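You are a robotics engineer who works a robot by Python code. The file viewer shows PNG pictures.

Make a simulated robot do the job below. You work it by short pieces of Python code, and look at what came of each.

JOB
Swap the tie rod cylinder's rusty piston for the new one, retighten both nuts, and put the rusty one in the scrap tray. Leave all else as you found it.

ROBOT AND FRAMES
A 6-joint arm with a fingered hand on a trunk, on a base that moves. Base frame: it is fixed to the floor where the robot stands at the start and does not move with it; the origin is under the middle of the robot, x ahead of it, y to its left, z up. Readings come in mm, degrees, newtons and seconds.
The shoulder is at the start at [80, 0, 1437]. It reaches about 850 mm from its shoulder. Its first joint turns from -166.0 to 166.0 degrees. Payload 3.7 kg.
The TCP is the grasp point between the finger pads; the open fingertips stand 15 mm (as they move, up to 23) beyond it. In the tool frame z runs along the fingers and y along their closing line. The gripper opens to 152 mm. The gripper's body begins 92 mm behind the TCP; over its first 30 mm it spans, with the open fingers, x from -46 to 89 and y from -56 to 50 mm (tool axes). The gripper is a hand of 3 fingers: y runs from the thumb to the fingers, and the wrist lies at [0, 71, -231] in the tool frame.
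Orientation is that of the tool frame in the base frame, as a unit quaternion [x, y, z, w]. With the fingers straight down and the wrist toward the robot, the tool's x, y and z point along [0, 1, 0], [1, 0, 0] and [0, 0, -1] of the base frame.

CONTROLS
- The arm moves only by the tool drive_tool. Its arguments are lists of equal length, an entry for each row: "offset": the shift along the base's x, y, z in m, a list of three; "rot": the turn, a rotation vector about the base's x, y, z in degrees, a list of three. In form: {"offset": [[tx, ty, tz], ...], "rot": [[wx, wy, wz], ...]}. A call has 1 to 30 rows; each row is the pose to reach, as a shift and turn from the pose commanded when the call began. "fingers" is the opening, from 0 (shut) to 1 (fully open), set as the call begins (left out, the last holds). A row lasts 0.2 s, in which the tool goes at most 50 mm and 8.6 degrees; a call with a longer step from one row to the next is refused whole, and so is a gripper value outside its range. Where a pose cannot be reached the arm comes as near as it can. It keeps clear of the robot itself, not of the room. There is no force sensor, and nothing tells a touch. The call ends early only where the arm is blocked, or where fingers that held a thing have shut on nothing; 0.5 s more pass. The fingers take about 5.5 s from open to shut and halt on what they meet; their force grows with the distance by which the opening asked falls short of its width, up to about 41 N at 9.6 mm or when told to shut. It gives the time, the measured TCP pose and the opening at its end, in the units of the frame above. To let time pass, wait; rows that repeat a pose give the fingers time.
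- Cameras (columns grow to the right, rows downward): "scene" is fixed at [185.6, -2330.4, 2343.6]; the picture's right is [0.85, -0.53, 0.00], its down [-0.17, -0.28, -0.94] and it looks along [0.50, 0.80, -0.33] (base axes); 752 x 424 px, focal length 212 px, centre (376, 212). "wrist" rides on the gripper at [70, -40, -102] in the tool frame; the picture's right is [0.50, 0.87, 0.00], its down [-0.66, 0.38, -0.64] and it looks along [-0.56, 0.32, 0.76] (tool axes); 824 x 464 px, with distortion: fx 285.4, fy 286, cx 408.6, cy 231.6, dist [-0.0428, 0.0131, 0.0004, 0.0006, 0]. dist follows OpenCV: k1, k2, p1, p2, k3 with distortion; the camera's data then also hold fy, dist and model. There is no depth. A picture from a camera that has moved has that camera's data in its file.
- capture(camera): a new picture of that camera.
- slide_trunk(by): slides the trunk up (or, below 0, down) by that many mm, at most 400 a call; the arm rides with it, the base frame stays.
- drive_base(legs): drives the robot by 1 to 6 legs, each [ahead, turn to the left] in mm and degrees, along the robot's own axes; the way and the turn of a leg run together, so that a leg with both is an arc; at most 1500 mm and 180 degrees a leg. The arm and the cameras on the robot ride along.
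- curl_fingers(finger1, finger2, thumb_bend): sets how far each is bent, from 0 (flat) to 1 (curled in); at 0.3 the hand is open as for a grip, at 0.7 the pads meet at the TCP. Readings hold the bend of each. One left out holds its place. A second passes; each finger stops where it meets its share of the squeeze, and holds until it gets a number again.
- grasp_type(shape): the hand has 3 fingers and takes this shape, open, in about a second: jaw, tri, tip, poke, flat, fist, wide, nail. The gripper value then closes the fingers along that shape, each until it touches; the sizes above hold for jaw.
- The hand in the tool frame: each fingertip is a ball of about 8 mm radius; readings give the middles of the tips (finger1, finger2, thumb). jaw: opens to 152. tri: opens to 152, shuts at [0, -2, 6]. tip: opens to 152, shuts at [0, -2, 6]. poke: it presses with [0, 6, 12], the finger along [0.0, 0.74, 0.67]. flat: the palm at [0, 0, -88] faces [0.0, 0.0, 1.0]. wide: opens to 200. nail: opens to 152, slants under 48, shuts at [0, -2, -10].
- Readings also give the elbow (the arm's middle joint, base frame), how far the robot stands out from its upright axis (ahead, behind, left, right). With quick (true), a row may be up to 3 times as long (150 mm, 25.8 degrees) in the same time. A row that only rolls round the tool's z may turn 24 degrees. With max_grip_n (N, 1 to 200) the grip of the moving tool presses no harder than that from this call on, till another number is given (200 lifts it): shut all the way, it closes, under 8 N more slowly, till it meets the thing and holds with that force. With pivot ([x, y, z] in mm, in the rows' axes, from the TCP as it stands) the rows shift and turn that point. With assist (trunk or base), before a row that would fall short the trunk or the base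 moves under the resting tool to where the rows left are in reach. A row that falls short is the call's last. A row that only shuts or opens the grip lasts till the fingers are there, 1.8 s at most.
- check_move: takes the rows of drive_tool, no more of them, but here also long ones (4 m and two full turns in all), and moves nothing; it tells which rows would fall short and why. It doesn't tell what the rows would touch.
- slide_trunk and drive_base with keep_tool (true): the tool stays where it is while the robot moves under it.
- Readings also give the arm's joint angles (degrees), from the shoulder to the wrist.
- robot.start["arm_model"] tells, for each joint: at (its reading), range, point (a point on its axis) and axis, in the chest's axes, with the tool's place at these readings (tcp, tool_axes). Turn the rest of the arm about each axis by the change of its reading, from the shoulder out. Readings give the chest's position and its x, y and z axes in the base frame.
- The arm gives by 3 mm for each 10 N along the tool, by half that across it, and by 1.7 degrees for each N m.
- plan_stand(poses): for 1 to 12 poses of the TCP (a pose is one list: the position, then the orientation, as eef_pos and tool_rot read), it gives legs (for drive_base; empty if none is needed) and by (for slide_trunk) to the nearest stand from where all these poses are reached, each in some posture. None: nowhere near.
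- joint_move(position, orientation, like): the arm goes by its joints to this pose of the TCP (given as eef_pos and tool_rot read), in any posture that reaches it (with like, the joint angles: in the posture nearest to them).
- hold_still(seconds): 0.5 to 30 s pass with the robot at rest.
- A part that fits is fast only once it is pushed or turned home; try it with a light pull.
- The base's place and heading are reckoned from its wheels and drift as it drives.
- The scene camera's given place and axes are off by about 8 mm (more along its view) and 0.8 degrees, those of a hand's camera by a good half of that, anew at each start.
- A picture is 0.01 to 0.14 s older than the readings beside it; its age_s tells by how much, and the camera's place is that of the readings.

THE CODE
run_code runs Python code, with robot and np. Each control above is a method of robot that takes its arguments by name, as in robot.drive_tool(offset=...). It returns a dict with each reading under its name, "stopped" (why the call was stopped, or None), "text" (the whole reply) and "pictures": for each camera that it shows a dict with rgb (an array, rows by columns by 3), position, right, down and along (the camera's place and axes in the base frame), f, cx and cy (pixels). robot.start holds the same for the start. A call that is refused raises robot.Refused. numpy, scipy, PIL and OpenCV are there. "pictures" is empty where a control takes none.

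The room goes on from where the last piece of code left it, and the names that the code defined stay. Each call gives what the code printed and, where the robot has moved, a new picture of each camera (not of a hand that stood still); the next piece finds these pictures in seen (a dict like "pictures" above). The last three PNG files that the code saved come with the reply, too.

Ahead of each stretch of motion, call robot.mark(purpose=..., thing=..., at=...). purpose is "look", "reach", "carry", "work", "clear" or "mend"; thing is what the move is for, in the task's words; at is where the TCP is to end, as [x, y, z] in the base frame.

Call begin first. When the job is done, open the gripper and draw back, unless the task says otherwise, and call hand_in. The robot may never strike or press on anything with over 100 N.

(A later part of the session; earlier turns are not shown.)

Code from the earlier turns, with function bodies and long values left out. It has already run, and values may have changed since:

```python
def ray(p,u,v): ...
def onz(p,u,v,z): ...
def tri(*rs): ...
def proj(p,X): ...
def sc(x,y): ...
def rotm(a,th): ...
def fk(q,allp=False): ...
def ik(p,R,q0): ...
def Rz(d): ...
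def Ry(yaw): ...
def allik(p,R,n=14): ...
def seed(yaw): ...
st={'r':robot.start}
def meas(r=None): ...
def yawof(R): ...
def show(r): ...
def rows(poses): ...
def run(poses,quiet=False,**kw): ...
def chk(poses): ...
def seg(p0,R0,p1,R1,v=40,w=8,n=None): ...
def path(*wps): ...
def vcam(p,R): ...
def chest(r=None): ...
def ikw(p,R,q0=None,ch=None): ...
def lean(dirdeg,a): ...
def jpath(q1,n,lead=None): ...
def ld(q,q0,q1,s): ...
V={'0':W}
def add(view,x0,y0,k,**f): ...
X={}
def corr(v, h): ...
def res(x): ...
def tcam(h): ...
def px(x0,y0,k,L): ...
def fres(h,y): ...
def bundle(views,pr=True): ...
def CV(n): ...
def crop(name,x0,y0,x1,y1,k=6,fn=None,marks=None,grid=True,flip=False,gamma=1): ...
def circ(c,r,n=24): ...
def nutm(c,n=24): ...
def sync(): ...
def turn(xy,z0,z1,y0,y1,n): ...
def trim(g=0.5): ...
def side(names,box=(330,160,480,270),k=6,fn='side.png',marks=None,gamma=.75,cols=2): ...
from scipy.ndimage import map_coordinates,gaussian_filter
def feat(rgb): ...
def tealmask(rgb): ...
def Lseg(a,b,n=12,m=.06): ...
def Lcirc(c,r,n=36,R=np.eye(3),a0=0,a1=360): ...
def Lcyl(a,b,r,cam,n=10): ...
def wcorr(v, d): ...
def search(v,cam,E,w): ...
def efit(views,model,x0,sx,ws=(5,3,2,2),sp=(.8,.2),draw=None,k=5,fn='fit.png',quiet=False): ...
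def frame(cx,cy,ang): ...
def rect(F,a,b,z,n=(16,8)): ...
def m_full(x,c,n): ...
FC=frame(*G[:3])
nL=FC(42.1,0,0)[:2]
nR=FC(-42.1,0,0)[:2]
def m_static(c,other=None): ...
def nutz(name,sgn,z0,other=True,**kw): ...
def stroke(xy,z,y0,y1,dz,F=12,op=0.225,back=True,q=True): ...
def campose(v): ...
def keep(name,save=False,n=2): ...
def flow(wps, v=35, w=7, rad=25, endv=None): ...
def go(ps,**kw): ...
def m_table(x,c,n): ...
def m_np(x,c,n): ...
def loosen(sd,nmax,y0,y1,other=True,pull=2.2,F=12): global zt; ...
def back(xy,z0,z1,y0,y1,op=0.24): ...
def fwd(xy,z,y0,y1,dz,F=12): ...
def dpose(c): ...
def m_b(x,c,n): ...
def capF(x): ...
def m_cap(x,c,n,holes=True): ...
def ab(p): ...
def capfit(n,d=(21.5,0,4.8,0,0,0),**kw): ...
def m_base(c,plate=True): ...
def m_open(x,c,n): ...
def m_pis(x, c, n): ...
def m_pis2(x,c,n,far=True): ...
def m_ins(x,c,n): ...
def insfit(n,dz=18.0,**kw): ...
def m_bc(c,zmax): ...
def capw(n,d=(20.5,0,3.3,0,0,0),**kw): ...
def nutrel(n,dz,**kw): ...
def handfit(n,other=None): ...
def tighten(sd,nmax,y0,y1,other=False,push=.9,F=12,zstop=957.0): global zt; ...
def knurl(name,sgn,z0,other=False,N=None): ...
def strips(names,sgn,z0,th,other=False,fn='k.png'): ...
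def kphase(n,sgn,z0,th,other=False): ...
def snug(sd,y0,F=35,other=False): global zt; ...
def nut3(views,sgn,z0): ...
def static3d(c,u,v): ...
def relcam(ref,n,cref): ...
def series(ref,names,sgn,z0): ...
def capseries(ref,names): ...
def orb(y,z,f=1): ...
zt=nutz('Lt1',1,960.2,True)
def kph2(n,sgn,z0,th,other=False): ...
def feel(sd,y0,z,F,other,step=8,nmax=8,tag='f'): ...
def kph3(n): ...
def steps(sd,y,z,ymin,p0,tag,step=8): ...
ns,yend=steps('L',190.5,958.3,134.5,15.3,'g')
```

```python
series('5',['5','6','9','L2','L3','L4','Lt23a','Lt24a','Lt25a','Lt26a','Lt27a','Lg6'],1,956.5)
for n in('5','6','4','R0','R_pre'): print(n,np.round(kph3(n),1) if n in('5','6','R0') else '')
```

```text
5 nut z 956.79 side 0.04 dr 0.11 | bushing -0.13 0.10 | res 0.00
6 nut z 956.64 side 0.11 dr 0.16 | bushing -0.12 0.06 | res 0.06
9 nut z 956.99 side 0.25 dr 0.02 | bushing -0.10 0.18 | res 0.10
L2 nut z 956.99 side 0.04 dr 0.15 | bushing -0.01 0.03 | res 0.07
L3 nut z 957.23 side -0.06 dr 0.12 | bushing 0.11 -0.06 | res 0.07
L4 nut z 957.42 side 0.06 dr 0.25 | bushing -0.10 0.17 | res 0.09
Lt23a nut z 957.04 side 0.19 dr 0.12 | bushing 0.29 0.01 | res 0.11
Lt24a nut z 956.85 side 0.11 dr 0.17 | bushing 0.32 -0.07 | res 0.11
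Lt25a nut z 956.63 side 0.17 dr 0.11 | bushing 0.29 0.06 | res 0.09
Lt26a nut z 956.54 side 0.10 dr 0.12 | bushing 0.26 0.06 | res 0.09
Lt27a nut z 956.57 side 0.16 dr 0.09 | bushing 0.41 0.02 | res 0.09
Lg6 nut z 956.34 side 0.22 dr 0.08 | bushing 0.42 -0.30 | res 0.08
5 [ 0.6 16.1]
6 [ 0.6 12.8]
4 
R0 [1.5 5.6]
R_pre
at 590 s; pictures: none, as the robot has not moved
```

```python
robot.mark(purpose='clear',thing='left nut',at=[*nL,980])
r=run([([*nL,z],Ry(y)) for z,y in ((958.4,135),(958.5,135.4),(958.7,135.6),(960,136),(968,138),(980,139))],True,fingers=0.24)
keep('Ldone')
robot.mark(purpose='reach',thing='right nut',at=[*nR,957.6])
r=go(flow([([*nL,1009],Ry(139)),([*nR,1009],Ry(137)),([*nR,957.6],Ry(139))],v=25,rad=10,endv=6),fingers=0.225)
keep('Rf_pre');zt=nutz('Rf_pre',-1,956,False)
capseries('Rt20',['R1a','Rb2','Rf_pre']);series('Rt20',['R1a','Rb2','Rf_pre'],-1,956);print(kph3('Rf_pre'))
```

```text
stop: None | t 594.4 pos [653.2 286.6 958. ] cmd [652.2 285.4 957.6] yaw 139.2 dRot [0.26, -0.01, 0.18] gap 34.2 bend [0.61, 0.61, 0.61] tips [[21.6, 13.4, 6.7], [-21.2, 13.2, 6.5], [-0.5, -25.9, 6.0]] q [12.2, 24.2, 0.0, 76.3, -37.3, -85.9, -111.4] chest [162.2, 59.6, 1472.3]
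Rf_pre nut top 956.26 true tcp-nut [-0.  -0.9  1.5]
R1a [-0.46, -0.4, 938.66, 0.53, -0.04, -0.38]
Rb2 [-0.18, -0.46, 938.52, -0.23, -0.01, -0.81]
Rf_pre [-0.47, -0.94, 939.01, 0.22, -0.62, -0.69]
R1a nut z 955.92 side 0.10 dr 0.06 | bushing -0.65 -0.36 | res 0.09
Rb2 nut z 955.92 side 0.10 dr -0.04 | bushing -0.44 -0.44 | res 0.07
Rf_pre nut z 956.04 side 0.19 dr 0.07 | bushing -0.21 -0.74 | res 0.08
(15.2032024323686, 10.153511775198776)
at 594 s; pictures: scene, wrist
```

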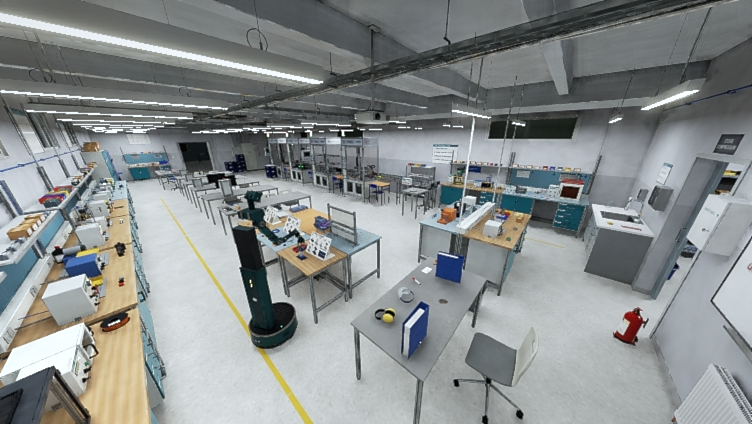

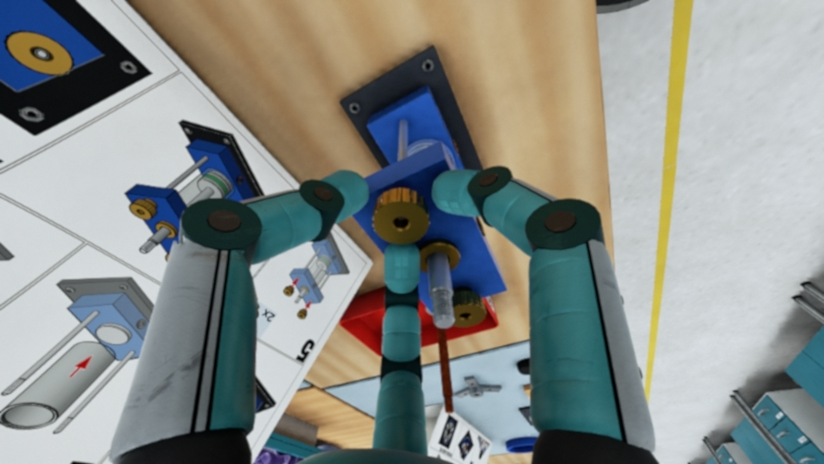

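```python
robot.mark(purpose='work',thing='right nut',at=[*nR,957.6])
def torque_turn(xy,z,y0,ymin,F,lim,tag,step=16):
    r=run([([*xy,z],Ry(y0))],True,fingers=0.0,max_grip_n=F);l0=(yawof(meas()[1])-y0+180)%360-180;print('lag0 %.2f'%l0);y=y0;i=0
    while y>ymin+.01:
        y=max(ymin,y-step);r=run([([*xy,z],Ry(y))],True);lag=(yawof(meas()[1])-y+180)%360-180
        n='%s%d'%(tag,i);i+=1;keep(n,False,1);print(n,'yaw %.1f lag %.2f'%(y,lag),np.round(kph3(n),1),r['clock'])
        if lag>=lim or r['stopped']: break
        if lag>.6*lim: step=8
    return y,lag
yR,lag=torque_turn(nR,957.6,139,75,30,1.0,'Rg')
```

```text
lag0 0.03
Rg0 yaw 123.0 lag 0.35 [2.8 7. ] 597.0
Rg1 yaw 107.0 lag 0.61 [4.1 4.3] 597.6
Rg2 yaw 99.0 lag 0.29 [13.   4.9] 598.2
Rg3 yaw 91.0 lag 0.72 [4.1 7.8] 598.7
Rg4 yaw 83.0 lag 0.69 [13.8  6.8] 599.4
Rg5 yaw 75.0 lag 0.75 [ 5.9 11.7] 600.2
at 600 s; pictures: scene, wrist
```

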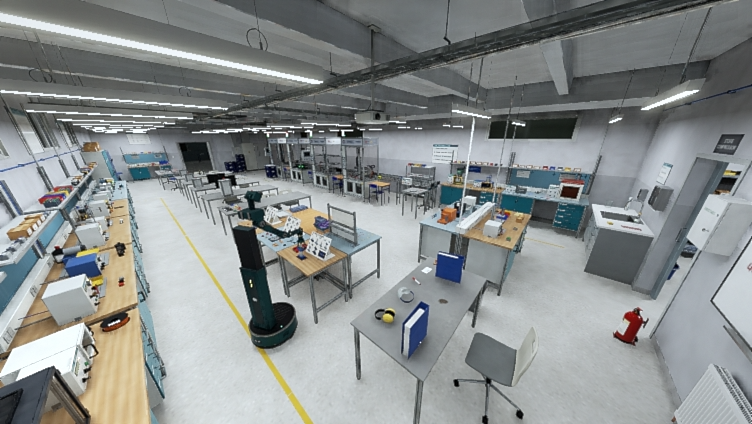

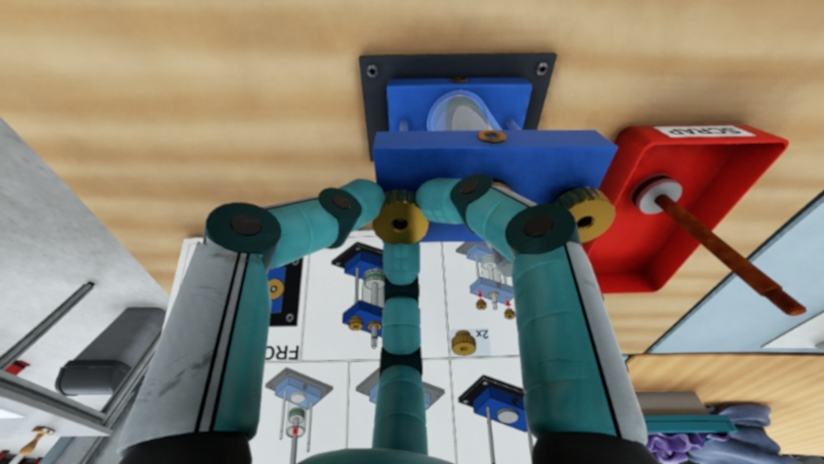

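```python
r=back(nR,957.6,957.5,75,139,op=0.23)
keep('Rh_pre');capseries('Rt20',['Rf_pre','Rh_pre']);series('Rt20',['Rf_pre','Rh_pre'],-1,956)
yR,lag=torque_turn(nR,957.5,139,75,30,1.0,'Rh')
```

```text
Rf_pre [-0.47, -0.94, 939.01, 0.22, -0.62, -0.69]
Rh_pre [-0.26, -0.86, 938.63, 0.21, -0.39, -0.43]
Rf_pre nut z 956.04 side 0.19 dr 0.07 | bushing -0.21 -0.74 | res 0.08
Rh_pre nut z 955.76 side 0.11 dr 0.15 | bushing -0.41 -0.81 | res 0.08
lag0 0.13
Rh0 yaw 123.0 lag 0.72 [ 0.8 10.5] 605.7
Rh1 yaw 115.0 lag 0.65 [10.4  9.9] 606.3
Rh2 yaw 107.0 lag 0.72 [2.1 8.4] 606.8
Rh3 yaw 99.0 lag 1.10 [11.3  9. ] 607.4
at 607 s; pictures: scene, wrist
```

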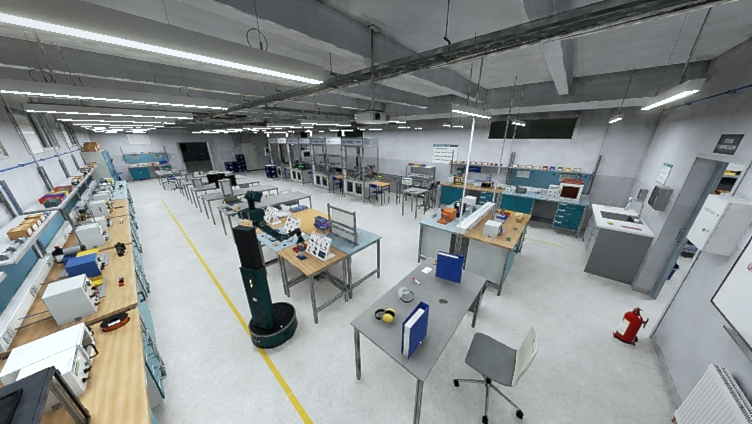

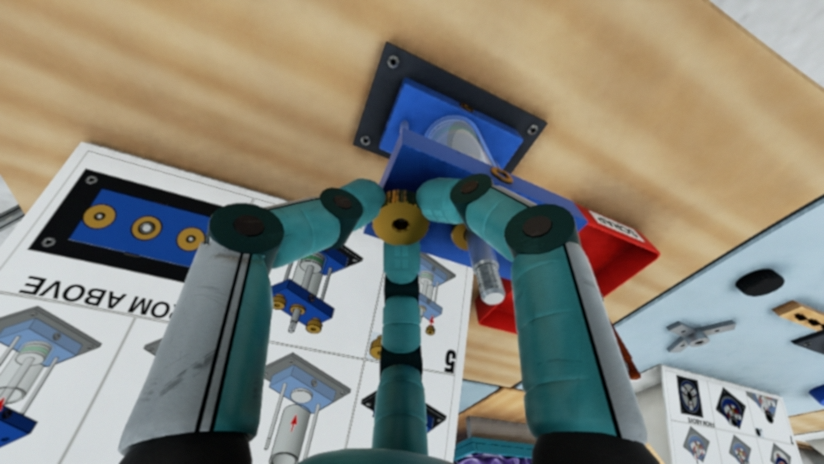

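```python
pe=np.array([525,265,1085.]);Re=lean(28,15)@Ry(140);print(ikw(pe,Re))
robot.mark(purpose='clear',thing='right nut',at=pe.tolist())
r=run([([*nR,z],Ry(y)) for z,y in ((957.6,99.5),(957.7,99.9),(957.9,100.2),(960,101),(972,104),(990,108),(1008,113))],True,fingers=0.25)
keep('E0')
r=go(flow([([*nR,1040],Ry(122)),(pe,Re)],v=18,w=4,rad=15),fingers=1.0)
keep('E1',True)
```

```text
(array([   1.7,    3.3,    0. ,  133.6,  -44.9, -107.1, -119.9]), np.float64(1.1482140928318899e-11))
stop: None | t 612.5 pos [ 524.3  265.9 1084.8] cmd [ 525.  265. 1085.] yaw 139.7 dRot [-0.16, -0.55, 0.39] gap 151.2 bend [0.3, 0.3, 0.31] tips [[73.1, 42.1, 6.4], [-73.5, 41.9, 6.2], [0.0, -84.2, 6.2]] q [1.5, 3.0, 0.0, 133.6, -45.0, -106.5, -119.9] chest [160.5, 60.4, 1472.5]
at 613 s; pictures: scene, wrist, E1.png
```

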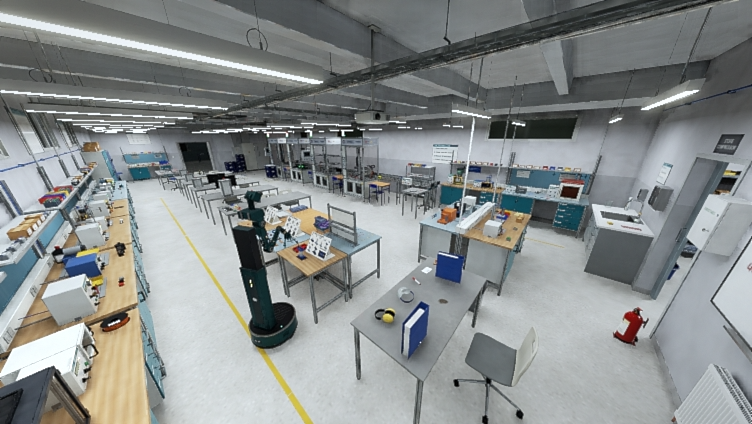

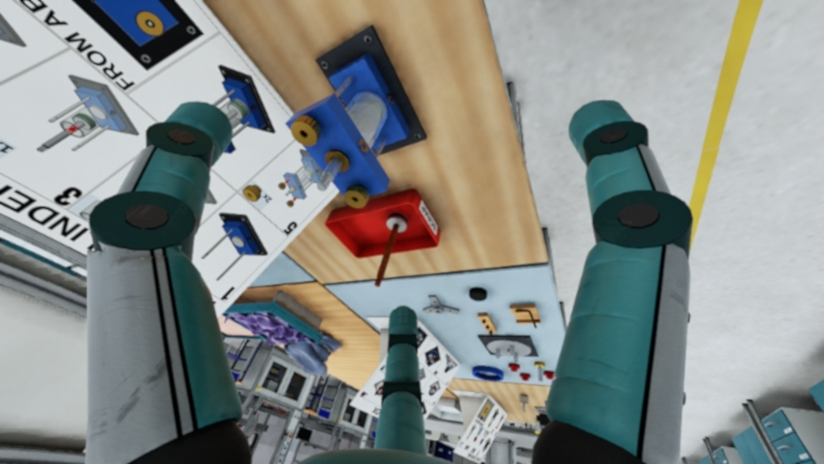

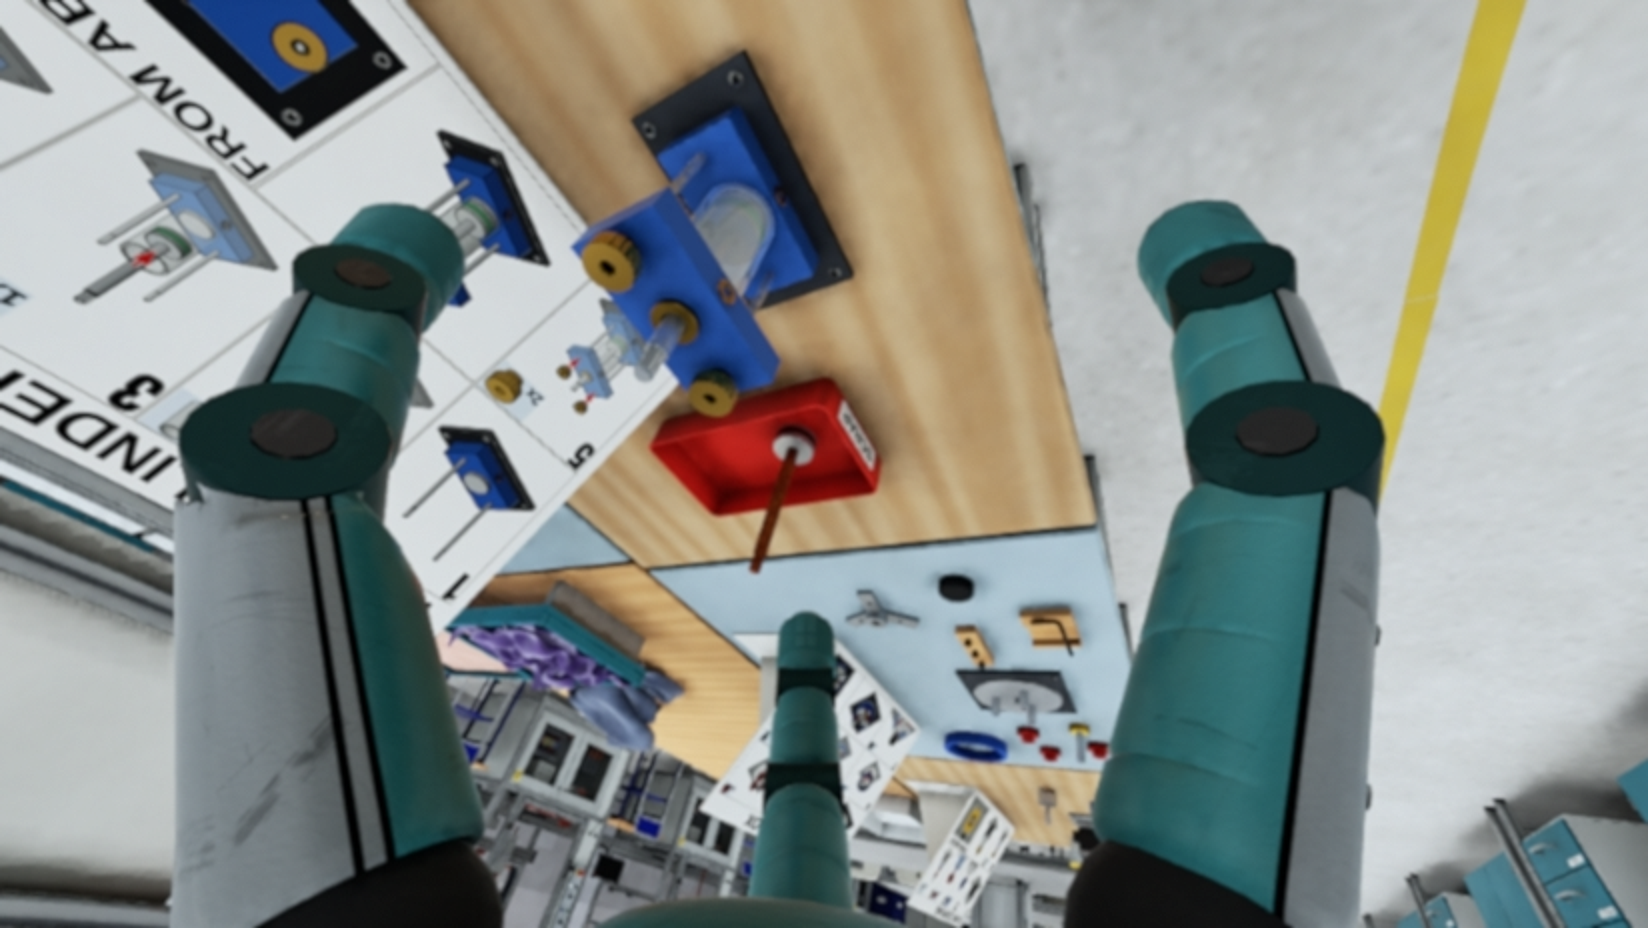

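```python
def m_fin(x,c,n):
    F,R=capF(x[:6])
    return np.vstack(m_bc(c,0)[:5]+rect(F,54,28,0)+[Lcirc(F(0,0,4.36),13,36,R),Lseg(F(-54,-28,-19.05),F(54,-28,-19.05),16),Lcirc(FC(42.1,0,x[6]),12.76,48),Lcirc(FC(-42.1,0,x[7]),12.76,48)])
x0=[0,0,938.7,0,0,0,956.7,956.7];sx=[2,2,2,2,2,2,3,3]
print('start');_=efit(['2','3','4'],m_fin,x0,sx,ws=(3,2,2))
print('end');_=efit(['Ldone','E0','E1'],m_fin,x0,sx,ws=(3,2,2))
print(kph3('Rg5'),kph3('Rh_pre'),kph3('Rh3'))
_=crop('E1',270,10,460,300,5,marks=[X[n] for n in('l1','l2','l3','l4','card','sFL','sBR','nL','nR')])
```

```text
start
fit [-0.15, 0.01, 938.4, -0.05, 0.02, -0.1, 956.5, 956.32] +- [0.07, 0.1, 0.32, 0.19, 0.22, 0.13, 0.3, 0.34] n 632 med 0.21 cam [[0.45, 0.39, 0.39, -0.11, 0.12, -0.21], [0.33, 0.4, -0.53, -0.14, 0.16, -0.16], [0.13, -0.21, 0.05, -0.14, -0.05, -0.07]]
end
fit [0.47, -0.47, 938.22, -0.05, 0.04, -0.14, 956.44, 955.99] +- [0.08, 0.1, 0.34, 0.22, 0.23, 0.13, 0.3, 0.35] n 581 med 0.22 cam [[0.51, -0.12, 0.15, -0.0, -0.16, -0.1], [0.87, 0.1, -0.23, -0.08, 0.09, -0.07], [-0.51, -0.31, 0.31, -0.2, 0.21, -0.19]]
(5.934910068076994, 11.68743586944646) (12.601866032789957, 8.6858781299488) (11.274257507921472, 9.009857956088915)
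at 613 s; pictures: c_E1.png
```

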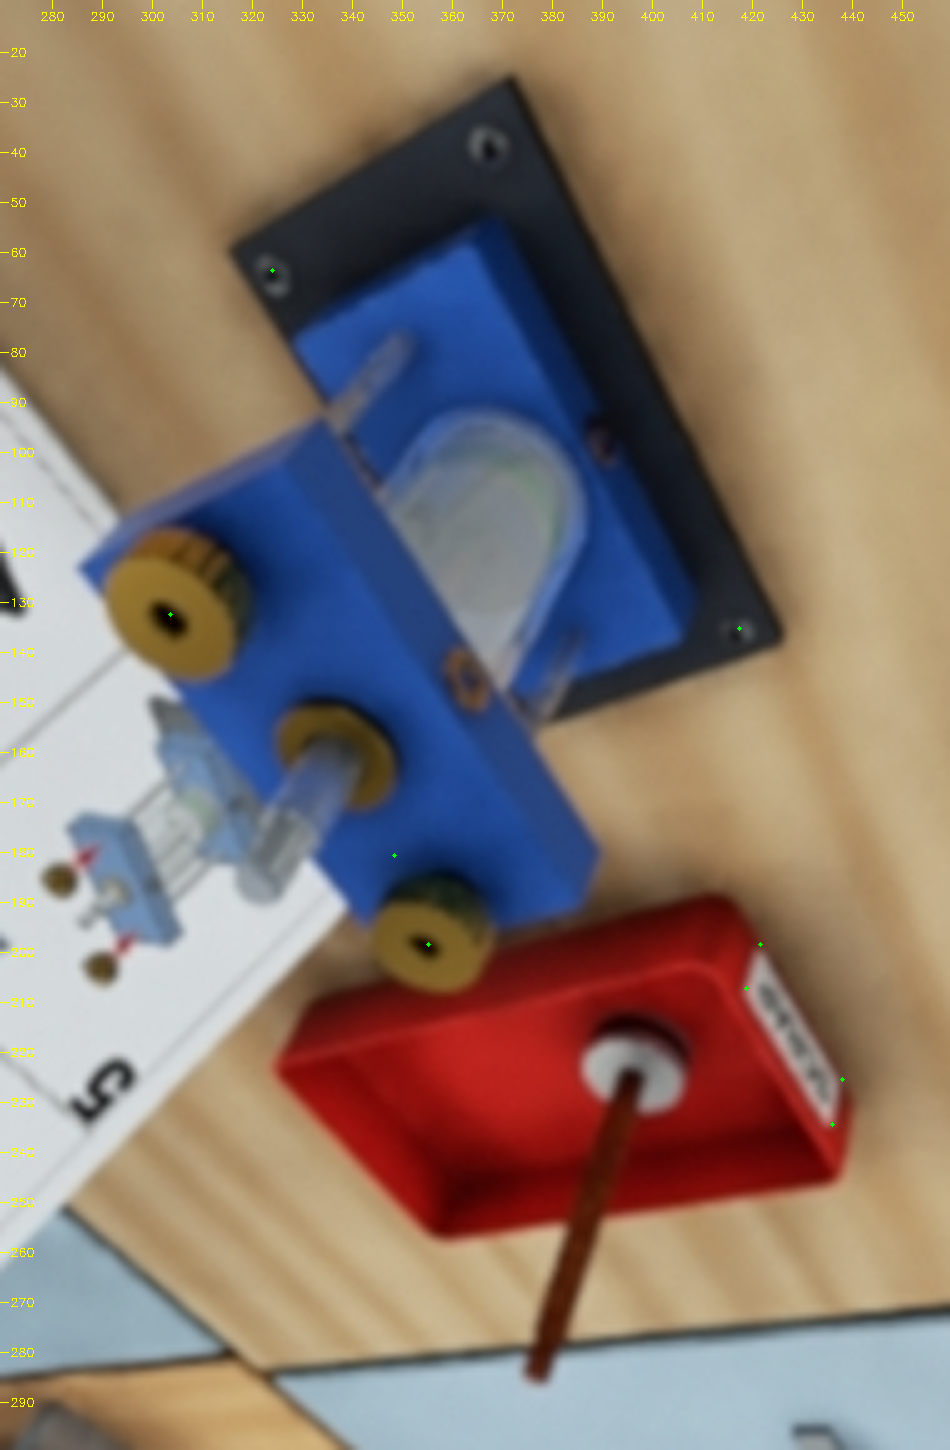

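Request:
hand_in()

```text
Handed in.
```

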